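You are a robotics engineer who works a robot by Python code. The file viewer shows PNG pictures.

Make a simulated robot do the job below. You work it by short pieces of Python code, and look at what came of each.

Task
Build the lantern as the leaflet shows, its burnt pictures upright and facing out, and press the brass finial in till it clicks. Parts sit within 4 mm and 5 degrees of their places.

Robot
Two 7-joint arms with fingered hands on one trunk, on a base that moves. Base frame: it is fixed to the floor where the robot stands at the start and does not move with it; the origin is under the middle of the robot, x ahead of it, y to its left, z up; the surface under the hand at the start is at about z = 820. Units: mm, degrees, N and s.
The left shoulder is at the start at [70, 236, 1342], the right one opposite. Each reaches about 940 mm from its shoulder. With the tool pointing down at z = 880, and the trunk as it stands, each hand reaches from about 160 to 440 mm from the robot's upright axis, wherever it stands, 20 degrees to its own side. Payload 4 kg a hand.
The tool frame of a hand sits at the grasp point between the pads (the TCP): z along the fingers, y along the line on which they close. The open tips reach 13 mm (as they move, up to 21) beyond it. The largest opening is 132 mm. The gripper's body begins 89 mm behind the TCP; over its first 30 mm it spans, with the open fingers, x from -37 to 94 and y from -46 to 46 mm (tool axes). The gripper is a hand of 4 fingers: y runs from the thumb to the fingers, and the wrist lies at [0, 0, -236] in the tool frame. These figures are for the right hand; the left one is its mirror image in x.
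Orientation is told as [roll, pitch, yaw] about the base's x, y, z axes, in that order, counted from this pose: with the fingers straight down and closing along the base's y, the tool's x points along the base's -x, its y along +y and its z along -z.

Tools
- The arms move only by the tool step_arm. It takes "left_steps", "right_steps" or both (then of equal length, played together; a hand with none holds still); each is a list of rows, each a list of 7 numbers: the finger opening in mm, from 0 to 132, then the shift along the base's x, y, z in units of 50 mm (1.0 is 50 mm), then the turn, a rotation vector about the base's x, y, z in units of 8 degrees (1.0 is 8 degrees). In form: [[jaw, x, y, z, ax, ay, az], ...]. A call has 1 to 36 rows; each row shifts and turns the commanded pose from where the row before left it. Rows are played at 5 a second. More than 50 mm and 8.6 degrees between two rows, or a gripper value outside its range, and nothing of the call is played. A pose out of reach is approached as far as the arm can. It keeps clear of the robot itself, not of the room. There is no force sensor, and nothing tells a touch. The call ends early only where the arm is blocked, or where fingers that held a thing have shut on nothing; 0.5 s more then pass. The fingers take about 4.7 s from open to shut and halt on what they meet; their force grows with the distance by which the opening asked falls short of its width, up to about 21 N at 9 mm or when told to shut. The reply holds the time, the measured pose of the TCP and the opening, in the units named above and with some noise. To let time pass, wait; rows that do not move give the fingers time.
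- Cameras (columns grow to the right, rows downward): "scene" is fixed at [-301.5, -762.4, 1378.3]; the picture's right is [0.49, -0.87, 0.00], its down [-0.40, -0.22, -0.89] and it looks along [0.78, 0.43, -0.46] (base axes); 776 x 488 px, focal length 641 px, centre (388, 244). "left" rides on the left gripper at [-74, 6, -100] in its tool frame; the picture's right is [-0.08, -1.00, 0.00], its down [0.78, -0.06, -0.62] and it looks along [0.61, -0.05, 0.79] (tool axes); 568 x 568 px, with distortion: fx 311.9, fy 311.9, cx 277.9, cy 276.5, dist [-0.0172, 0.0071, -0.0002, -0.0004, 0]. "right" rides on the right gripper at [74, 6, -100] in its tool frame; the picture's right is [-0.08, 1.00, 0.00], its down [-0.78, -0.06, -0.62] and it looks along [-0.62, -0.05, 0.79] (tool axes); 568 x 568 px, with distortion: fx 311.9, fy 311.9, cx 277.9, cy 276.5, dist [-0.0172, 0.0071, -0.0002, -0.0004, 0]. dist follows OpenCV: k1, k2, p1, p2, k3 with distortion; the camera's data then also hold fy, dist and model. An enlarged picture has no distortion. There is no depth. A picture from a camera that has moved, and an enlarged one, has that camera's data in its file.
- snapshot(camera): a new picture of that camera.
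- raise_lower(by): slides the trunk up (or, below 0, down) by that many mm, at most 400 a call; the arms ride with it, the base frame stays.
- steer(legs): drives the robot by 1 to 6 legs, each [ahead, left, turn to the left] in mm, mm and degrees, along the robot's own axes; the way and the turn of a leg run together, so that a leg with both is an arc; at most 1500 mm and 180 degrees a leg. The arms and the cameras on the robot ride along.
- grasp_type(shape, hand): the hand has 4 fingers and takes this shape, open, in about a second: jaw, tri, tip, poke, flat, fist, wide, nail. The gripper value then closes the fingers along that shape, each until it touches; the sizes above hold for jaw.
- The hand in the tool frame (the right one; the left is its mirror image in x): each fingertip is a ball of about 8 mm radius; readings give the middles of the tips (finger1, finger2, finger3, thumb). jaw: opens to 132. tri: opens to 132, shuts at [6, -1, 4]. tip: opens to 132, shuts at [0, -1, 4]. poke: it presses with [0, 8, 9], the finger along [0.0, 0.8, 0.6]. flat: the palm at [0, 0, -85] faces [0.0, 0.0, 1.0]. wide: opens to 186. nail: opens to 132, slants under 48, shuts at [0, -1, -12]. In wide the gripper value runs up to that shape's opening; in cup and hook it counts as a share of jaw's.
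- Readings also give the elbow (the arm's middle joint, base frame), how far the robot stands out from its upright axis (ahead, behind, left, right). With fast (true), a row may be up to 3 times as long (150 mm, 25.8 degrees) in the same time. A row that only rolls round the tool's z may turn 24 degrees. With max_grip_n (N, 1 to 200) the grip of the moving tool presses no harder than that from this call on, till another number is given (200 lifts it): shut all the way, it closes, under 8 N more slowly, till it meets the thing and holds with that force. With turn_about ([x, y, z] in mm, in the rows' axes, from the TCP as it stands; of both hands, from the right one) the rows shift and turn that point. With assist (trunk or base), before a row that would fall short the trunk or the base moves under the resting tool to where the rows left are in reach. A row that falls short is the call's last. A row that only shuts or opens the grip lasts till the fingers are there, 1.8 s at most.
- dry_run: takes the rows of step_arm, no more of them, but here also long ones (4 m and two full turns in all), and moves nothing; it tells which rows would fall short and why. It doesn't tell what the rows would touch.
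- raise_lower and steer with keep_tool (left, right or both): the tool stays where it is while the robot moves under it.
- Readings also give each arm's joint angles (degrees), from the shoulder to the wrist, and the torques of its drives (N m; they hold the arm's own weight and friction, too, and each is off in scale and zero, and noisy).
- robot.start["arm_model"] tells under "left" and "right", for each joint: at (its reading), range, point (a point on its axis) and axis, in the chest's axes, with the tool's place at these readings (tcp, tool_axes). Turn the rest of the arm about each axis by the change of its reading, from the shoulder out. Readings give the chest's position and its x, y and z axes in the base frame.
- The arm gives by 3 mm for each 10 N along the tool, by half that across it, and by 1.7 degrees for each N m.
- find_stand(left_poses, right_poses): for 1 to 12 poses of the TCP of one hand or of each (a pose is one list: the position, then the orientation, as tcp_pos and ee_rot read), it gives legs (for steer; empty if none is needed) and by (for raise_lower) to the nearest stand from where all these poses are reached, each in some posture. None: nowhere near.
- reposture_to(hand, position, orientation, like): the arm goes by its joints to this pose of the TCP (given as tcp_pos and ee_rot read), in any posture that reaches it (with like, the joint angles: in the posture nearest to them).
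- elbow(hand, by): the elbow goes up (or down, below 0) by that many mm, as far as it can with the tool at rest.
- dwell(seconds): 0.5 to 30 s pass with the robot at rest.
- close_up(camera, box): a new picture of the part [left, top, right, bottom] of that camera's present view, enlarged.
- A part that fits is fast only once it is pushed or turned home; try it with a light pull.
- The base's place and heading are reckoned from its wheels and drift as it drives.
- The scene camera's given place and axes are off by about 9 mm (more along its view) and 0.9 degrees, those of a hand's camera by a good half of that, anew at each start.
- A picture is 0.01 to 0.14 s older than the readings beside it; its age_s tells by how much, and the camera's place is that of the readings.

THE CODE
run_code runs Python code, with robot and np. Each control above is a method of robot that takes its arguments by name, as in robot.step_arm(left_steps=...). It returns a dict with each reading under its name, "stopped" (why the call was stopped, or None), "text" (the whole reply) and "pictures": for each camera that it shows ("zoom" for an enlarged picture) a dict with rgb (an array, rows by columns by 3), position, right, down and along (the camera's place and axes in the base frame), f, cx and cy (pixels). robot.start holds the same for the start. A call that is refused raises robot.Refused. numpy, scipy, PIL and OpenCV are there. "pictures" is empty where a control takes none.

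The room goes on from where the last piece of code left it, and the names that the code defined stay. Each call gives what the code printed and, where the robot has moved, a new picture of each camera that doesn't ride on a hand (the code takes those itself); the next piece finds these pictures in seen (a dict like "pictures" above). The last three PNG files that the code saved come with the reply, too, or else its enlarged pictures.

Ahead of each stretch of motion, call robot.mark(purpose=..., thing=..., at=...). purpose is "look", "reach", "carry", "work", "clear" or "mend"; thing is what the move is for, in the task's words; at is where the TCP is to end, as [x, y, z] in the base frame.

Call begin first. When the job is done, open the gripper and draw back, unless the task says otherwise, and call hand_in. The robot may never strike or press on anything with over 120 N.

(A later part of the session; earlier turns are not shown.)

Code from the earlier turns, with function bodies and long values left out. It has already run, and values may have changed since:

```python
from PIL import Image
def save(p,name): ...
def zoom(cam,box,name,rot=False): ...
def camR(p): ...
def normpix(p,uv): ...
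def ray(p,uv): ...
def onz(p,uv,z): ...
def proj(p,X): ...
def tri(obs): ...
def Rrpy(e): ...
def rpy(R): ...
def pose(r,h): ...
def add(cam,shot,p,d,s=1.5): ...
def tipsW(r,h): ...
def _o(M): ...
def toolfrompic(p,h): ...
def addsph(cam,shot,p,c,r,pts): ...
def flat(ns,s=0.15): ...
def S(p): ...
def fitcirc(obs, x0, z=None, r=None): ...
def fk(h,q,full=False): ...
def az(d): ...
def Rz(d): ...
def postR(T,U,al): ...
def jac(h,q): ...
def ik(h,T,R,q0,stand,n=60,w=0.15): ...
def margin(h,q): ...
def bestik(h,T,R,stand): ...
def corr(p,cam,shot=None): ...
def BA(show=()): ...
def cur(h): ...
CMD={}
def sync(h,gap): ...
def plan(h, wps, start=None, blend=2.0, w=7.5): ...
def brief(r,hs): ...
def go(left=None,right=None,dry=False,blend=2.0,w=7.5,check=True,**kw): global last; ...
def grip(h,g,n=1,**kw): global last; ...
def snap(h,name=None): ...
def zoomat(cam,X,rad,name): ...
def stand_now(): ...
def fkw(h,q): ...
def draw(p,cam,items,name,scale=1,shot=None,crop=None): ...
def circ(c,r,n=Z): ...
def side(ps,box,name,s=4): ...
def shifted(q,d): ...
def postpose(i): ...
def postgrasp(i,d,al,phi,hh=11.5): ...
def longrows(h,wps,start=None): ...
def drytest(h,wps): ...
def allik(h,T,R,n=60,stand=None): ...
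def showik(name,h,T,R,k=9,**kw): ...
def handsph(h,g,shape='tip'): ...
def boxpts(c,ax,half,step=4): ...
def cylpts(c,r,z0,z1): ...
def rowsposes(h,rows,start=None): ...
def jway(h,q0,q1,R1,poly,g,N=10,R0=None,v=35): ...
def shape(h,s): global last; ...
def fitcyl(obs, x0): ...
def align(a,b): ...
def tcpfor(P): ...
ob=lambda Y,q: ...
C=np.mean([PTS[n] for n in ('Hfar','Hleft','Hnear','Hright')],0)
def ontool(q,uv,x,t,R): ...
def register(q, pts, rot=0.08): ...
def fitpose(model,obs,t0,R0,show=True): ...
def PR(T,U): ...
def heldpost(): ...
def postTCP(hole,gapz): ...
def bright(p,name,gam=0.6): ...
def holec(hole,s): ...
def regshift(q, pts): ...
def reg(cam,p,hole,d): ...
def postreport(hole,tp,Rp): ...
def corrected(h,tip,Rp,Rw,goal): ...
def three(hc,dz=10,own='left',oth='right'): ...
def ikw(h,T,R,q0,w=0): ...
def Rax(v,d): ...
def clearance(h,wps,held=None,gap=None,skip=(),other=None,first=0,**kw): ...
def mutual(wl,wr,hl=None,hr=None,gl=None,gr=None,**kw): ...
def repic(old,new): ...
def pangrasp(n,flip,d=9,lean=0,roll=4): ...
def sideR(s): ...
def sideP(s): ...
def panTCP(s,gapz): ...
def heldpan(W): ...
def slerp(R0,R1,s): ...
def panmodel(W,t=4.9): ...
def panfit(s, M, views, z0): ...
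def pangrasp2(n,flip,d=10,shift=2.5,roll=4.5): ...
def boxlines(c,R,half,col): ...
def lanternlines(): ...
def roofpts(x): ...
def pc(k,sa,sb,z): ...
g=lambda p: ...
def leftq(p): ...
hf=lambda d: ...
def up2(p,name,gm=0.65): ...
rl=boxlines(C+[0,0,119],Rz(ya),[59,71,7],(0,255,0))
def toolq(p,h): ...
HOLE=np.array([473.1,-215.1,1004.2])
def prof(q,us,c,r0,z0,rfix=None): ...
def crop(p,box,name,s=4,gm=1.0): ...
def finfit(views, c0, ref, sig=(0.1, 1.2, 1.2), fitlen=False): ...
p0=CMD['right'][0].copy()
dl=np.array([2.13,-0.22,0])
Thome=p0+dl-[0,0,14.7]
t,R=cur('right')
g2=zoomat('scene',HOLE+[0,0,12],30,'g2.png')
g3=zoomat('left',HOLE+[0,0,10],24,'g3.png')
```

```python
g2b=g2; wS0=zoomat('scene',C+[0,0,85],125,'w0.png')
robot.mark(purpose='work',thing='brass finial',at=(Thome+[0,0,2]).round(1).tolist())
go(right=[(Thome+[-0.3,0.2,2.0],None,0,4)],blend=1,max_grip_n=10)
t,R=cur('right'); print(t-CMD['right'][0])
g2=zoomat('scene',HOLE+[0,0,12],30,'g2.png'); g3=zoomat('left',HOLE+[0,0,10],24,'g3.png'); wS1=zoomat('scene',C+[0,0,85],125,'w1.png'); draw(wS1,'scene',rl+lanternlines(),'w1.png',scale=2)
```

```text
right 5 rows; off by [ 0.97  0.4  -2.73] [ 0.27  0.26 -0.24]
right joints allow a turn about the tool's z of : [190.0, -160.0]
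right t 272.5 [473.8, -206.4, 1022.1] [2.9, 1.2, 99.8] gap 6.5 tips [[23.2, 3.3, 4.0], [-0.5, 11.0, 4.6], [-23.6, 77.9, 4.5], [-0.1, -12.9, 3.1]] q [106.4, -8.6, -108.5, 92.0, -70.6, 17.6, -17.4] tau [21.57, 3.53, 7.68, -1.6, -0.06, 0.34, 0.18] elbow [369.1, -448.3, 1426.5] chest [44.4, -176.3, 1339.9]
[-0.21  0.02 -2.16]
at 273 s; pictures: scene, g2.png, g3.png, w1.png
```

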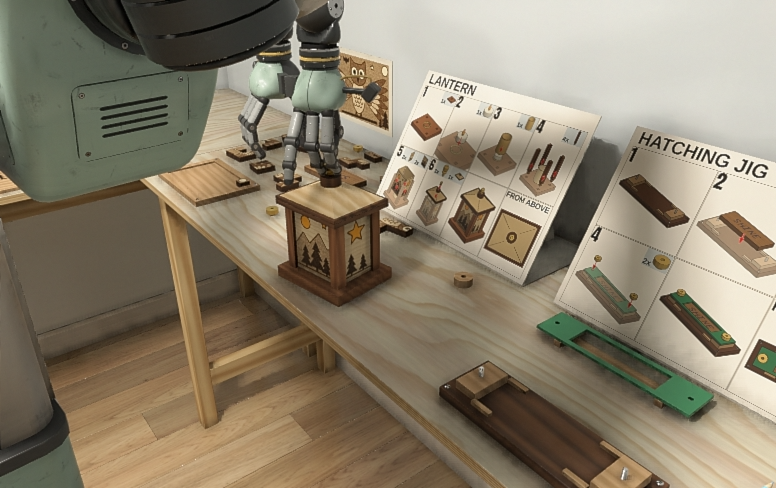

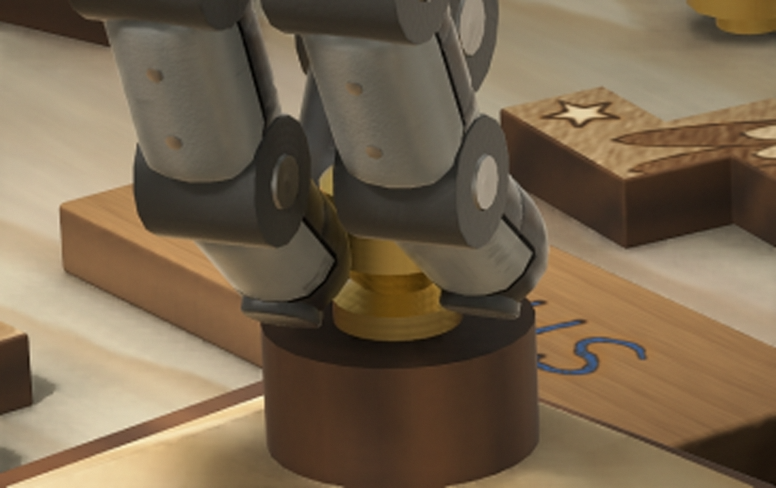

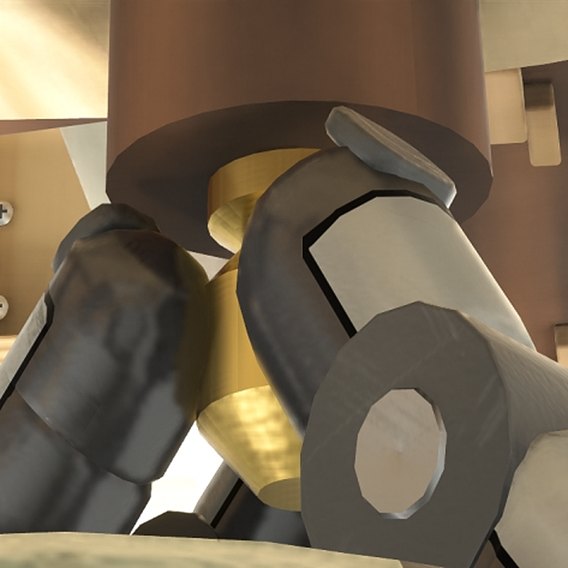

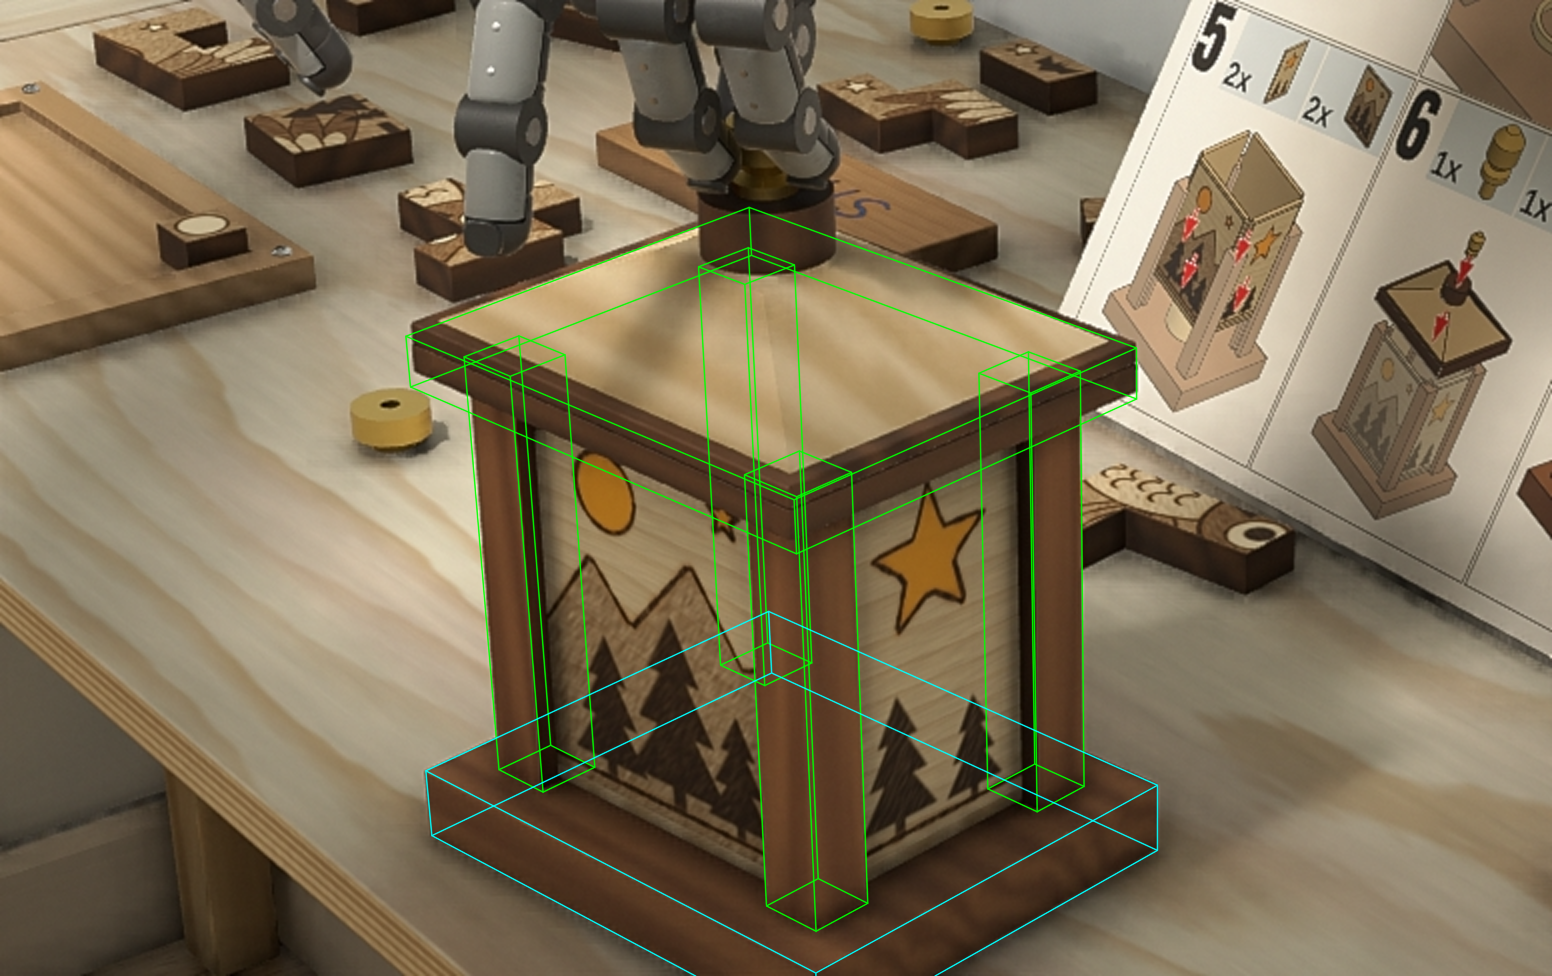

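```python
robot.mark(purpose='work',thing='brass finial',at=(Thome+[-0.6,0.6,-1.8]).round(1).tolist())
go(right=[(Thome+[-0.6,0.6,-1.8],None,0,2.5)],blend=1)
p0=CMD['right'][0].copy(); Tend=np.array([420,-370,1085.])
wp=[(p0+[0,0,36],None,36,16),(Tend,Rrpy([0,0,100]),70,35)]
clearance('right',wp,first=2)
robot.mark(purpose='clear',thing='lantern',at=Tend.tolist())
grip('right',36)
go(right=wp)
e1=zoomat('scene',C+[0,0,80],135,'e1.png'); draw(e1,'scene',rl+lanternlines(),'e1.png',scale=2); e2=zoomat('scene',HOLE+[0,0,12],30,'e2.png'); e3=zoom('left',[150,235,430,515],'e3.png',rot=True)
```

```text
right 3 rows; off by [-0.23  0.8   0.47] [ 0.27  0.26 -0.24]
right joints allow a turn about the tool's z of : [190.0, -160.0]
right t 273.2 [472.3, -205.6, 1021.5] [2.9, 1.2, 99.8] gap 6.5 tips [[23.2, 3.3, 4.0], [-0.5, 11.0, 4.6], [-23.4, 77.0, 3.9], [-0.1, -12.9, 3.1]] q [106.1, -8.7, -108.6, 92.0, -70.4, 17.3, -17.3] tau [20.34, 2.67, 7.04, -1.84, 0.11, 0.19, 0.17] elbow [370.4, -445.3, 1425.8] chest [44.3, -176.2, 1340.1]
right 10 rows; clearance {'roof': (30.2, 3, [0, -28, 4])}
right joints allow a turn about the tool's z of : [190.0, -160.0]
right t 274.7 [472.8, -205.5, 1020.3] [2.9, 1.2, 99.8] gap 37.0 tips [[22.5, 26.5, 4.6], [0.0, 26.7, 5.0], [-23.3, 99.5, -9.6], [0.2, -27.4, 4.3]] q [106.0, -8.8, -108.7, 91.9, -70.4, 17.3, -17.3] tau [21.09, 3.36, 7.14, -1.63, -0.03, 0.31, 0.12] elbow [368.1, -446.3, 1424.9] chest [44.1, -176.2, 1340.1]
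right 10 rows; off by [-0.8 -0.2 -1.4] [ 0.05  0.31 -0.2 ]
right joints allow a turn about the tool's z of : [190.0, -160.0]
right t 277.1 [419.2, -370.2, 1083.6] [0.3, -0.1, 99.8] gap 68.9 tips [[23.5, 41.9, 4.6], [-0.2, 42.5, 5.0], [-22.6, 101.5, -12.0], [-0.3, -43.7, 3.2]] q [118.0, 21.4, -111.4, 120.5, -67.7, 17.2, -20.2] tau [19.97, 0.16, 6.47, -2.27, 0.01, 0.36, 0.11] elbow [286.4, -606.1, 1489.9] chest [41.8, -177.5, 1343.7]
at 277 s; pictures: scene, e1.png, e2.png, e3.png
```

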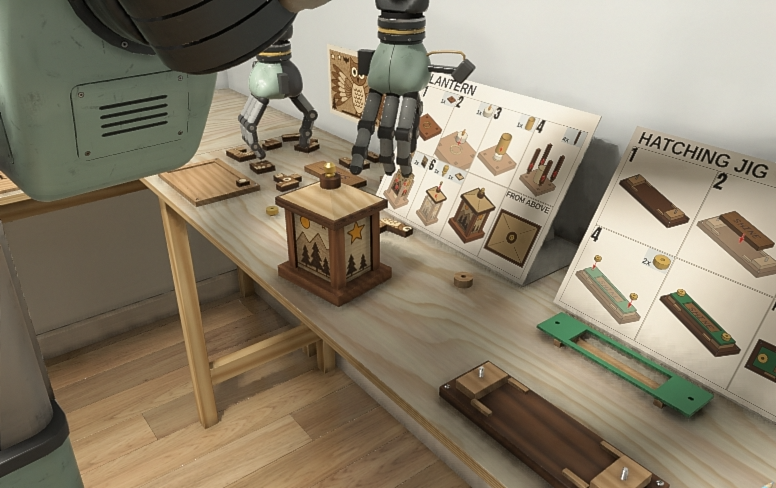

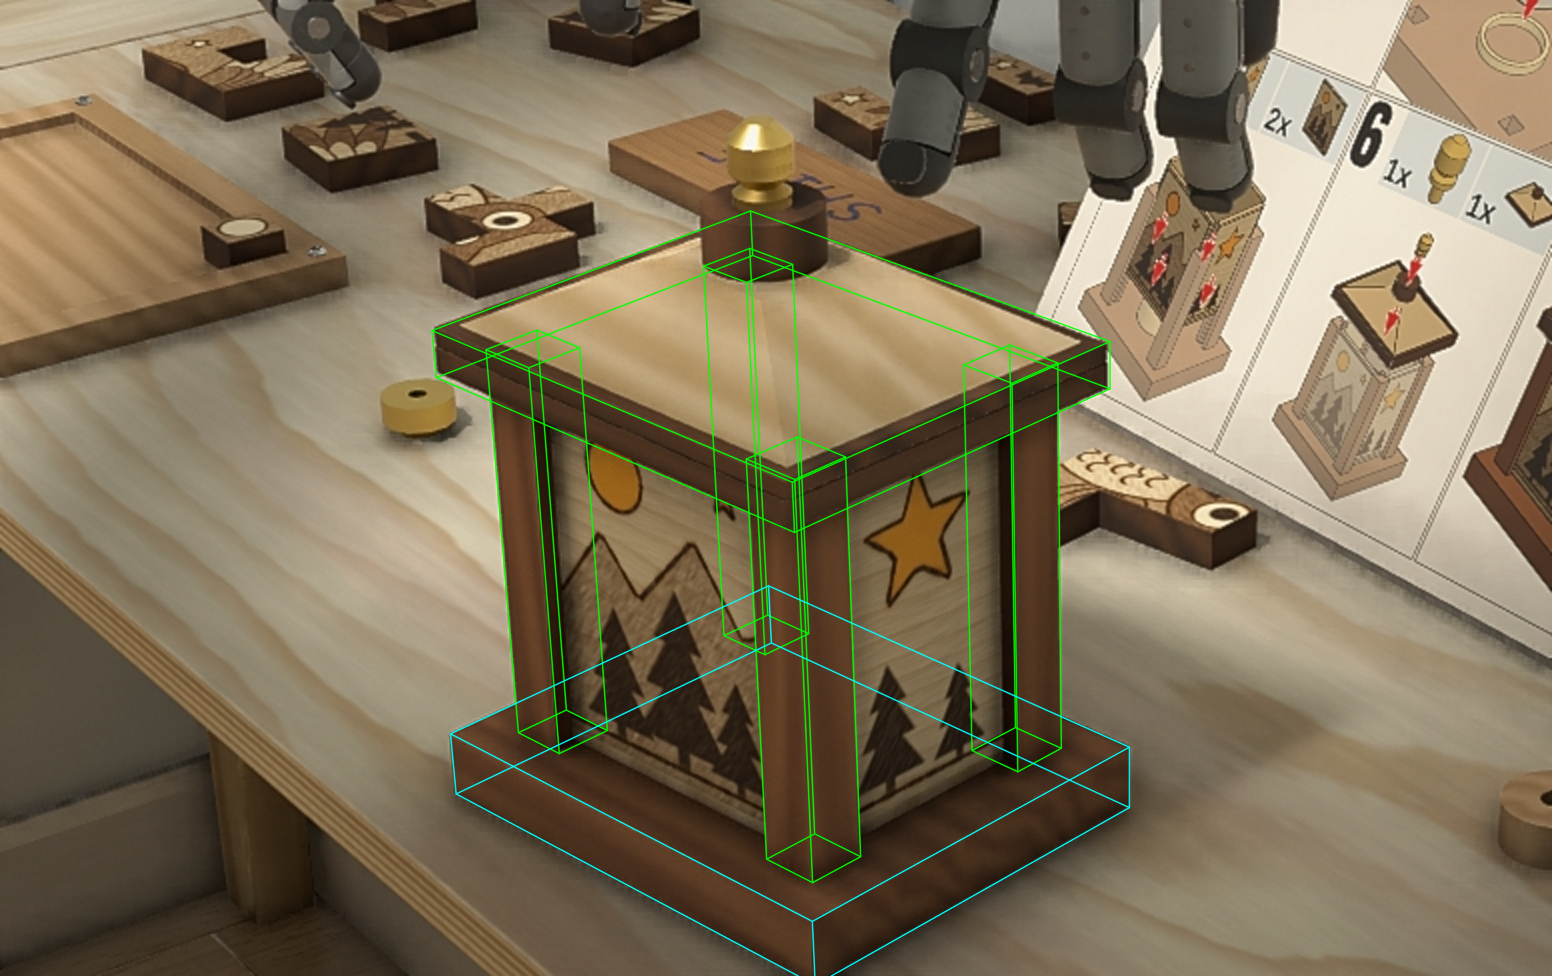

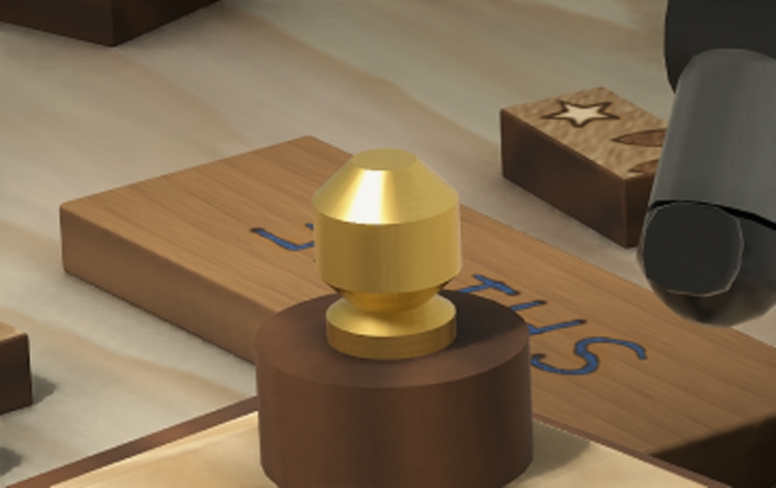

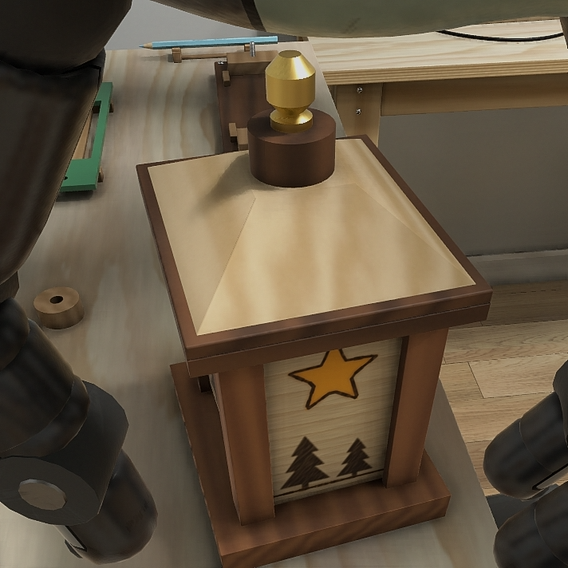

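```python
s0=robot.start['pictures']['scene']['rgb']; s1=snap('scene')['rgb']
Image.fromarray(np.concatenate([s0,s1],0)).resize((1164,1464),Image.BICUBIC).save('cmp.png')
zoom('scene',[435,175,555,270],'leaf.png'); snap('right','rend.png')
clearance('left',[(None,None,None,10,1)]); clearance('right',[(None,None,None,10,1)])
```

```text
left 2 rows; clearance {}
right 2 rows; clearance {}
at 277 s; pictures: cmp.png, leaf.png, rend.png
```

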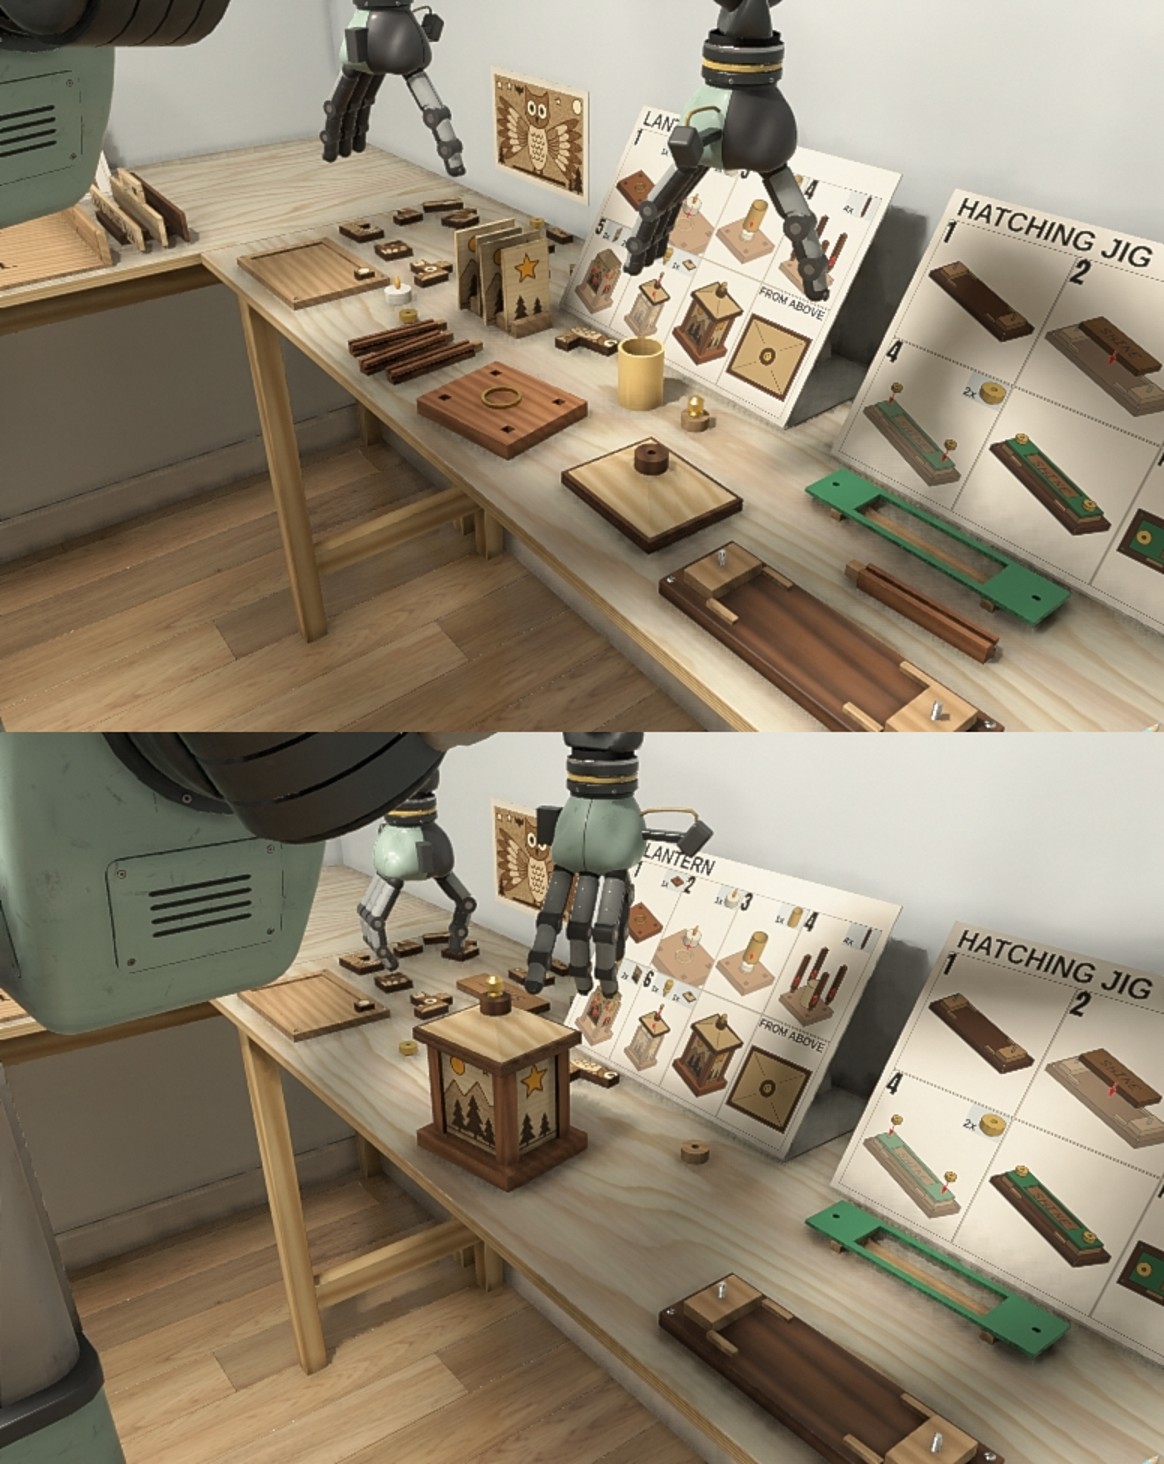

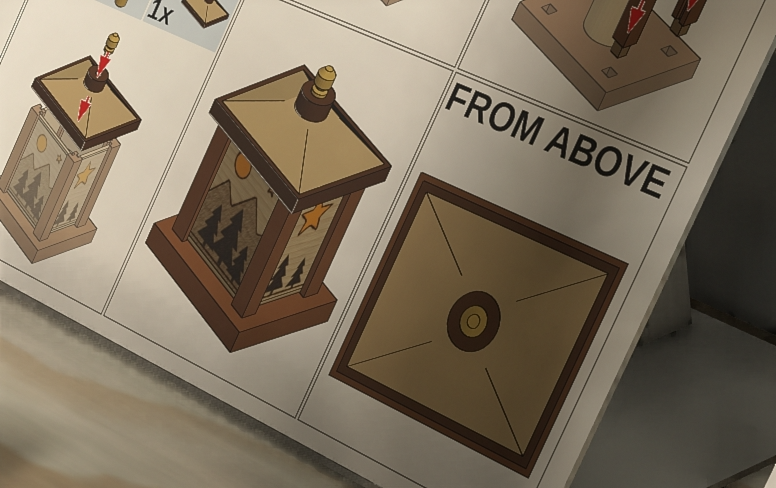

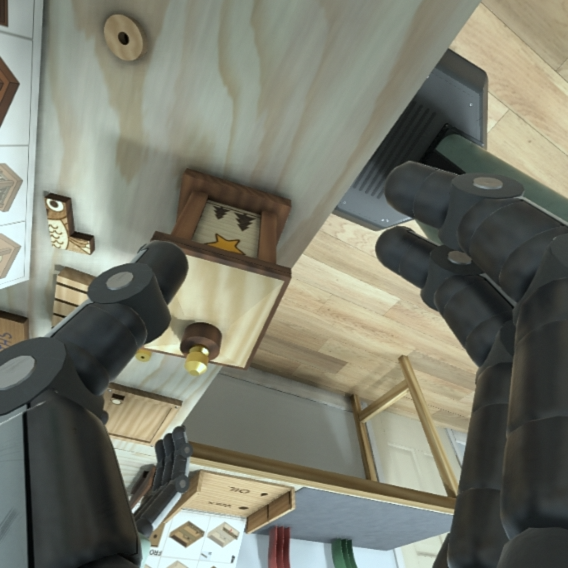

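Request:
hand_in()

```text
Handed in.
```

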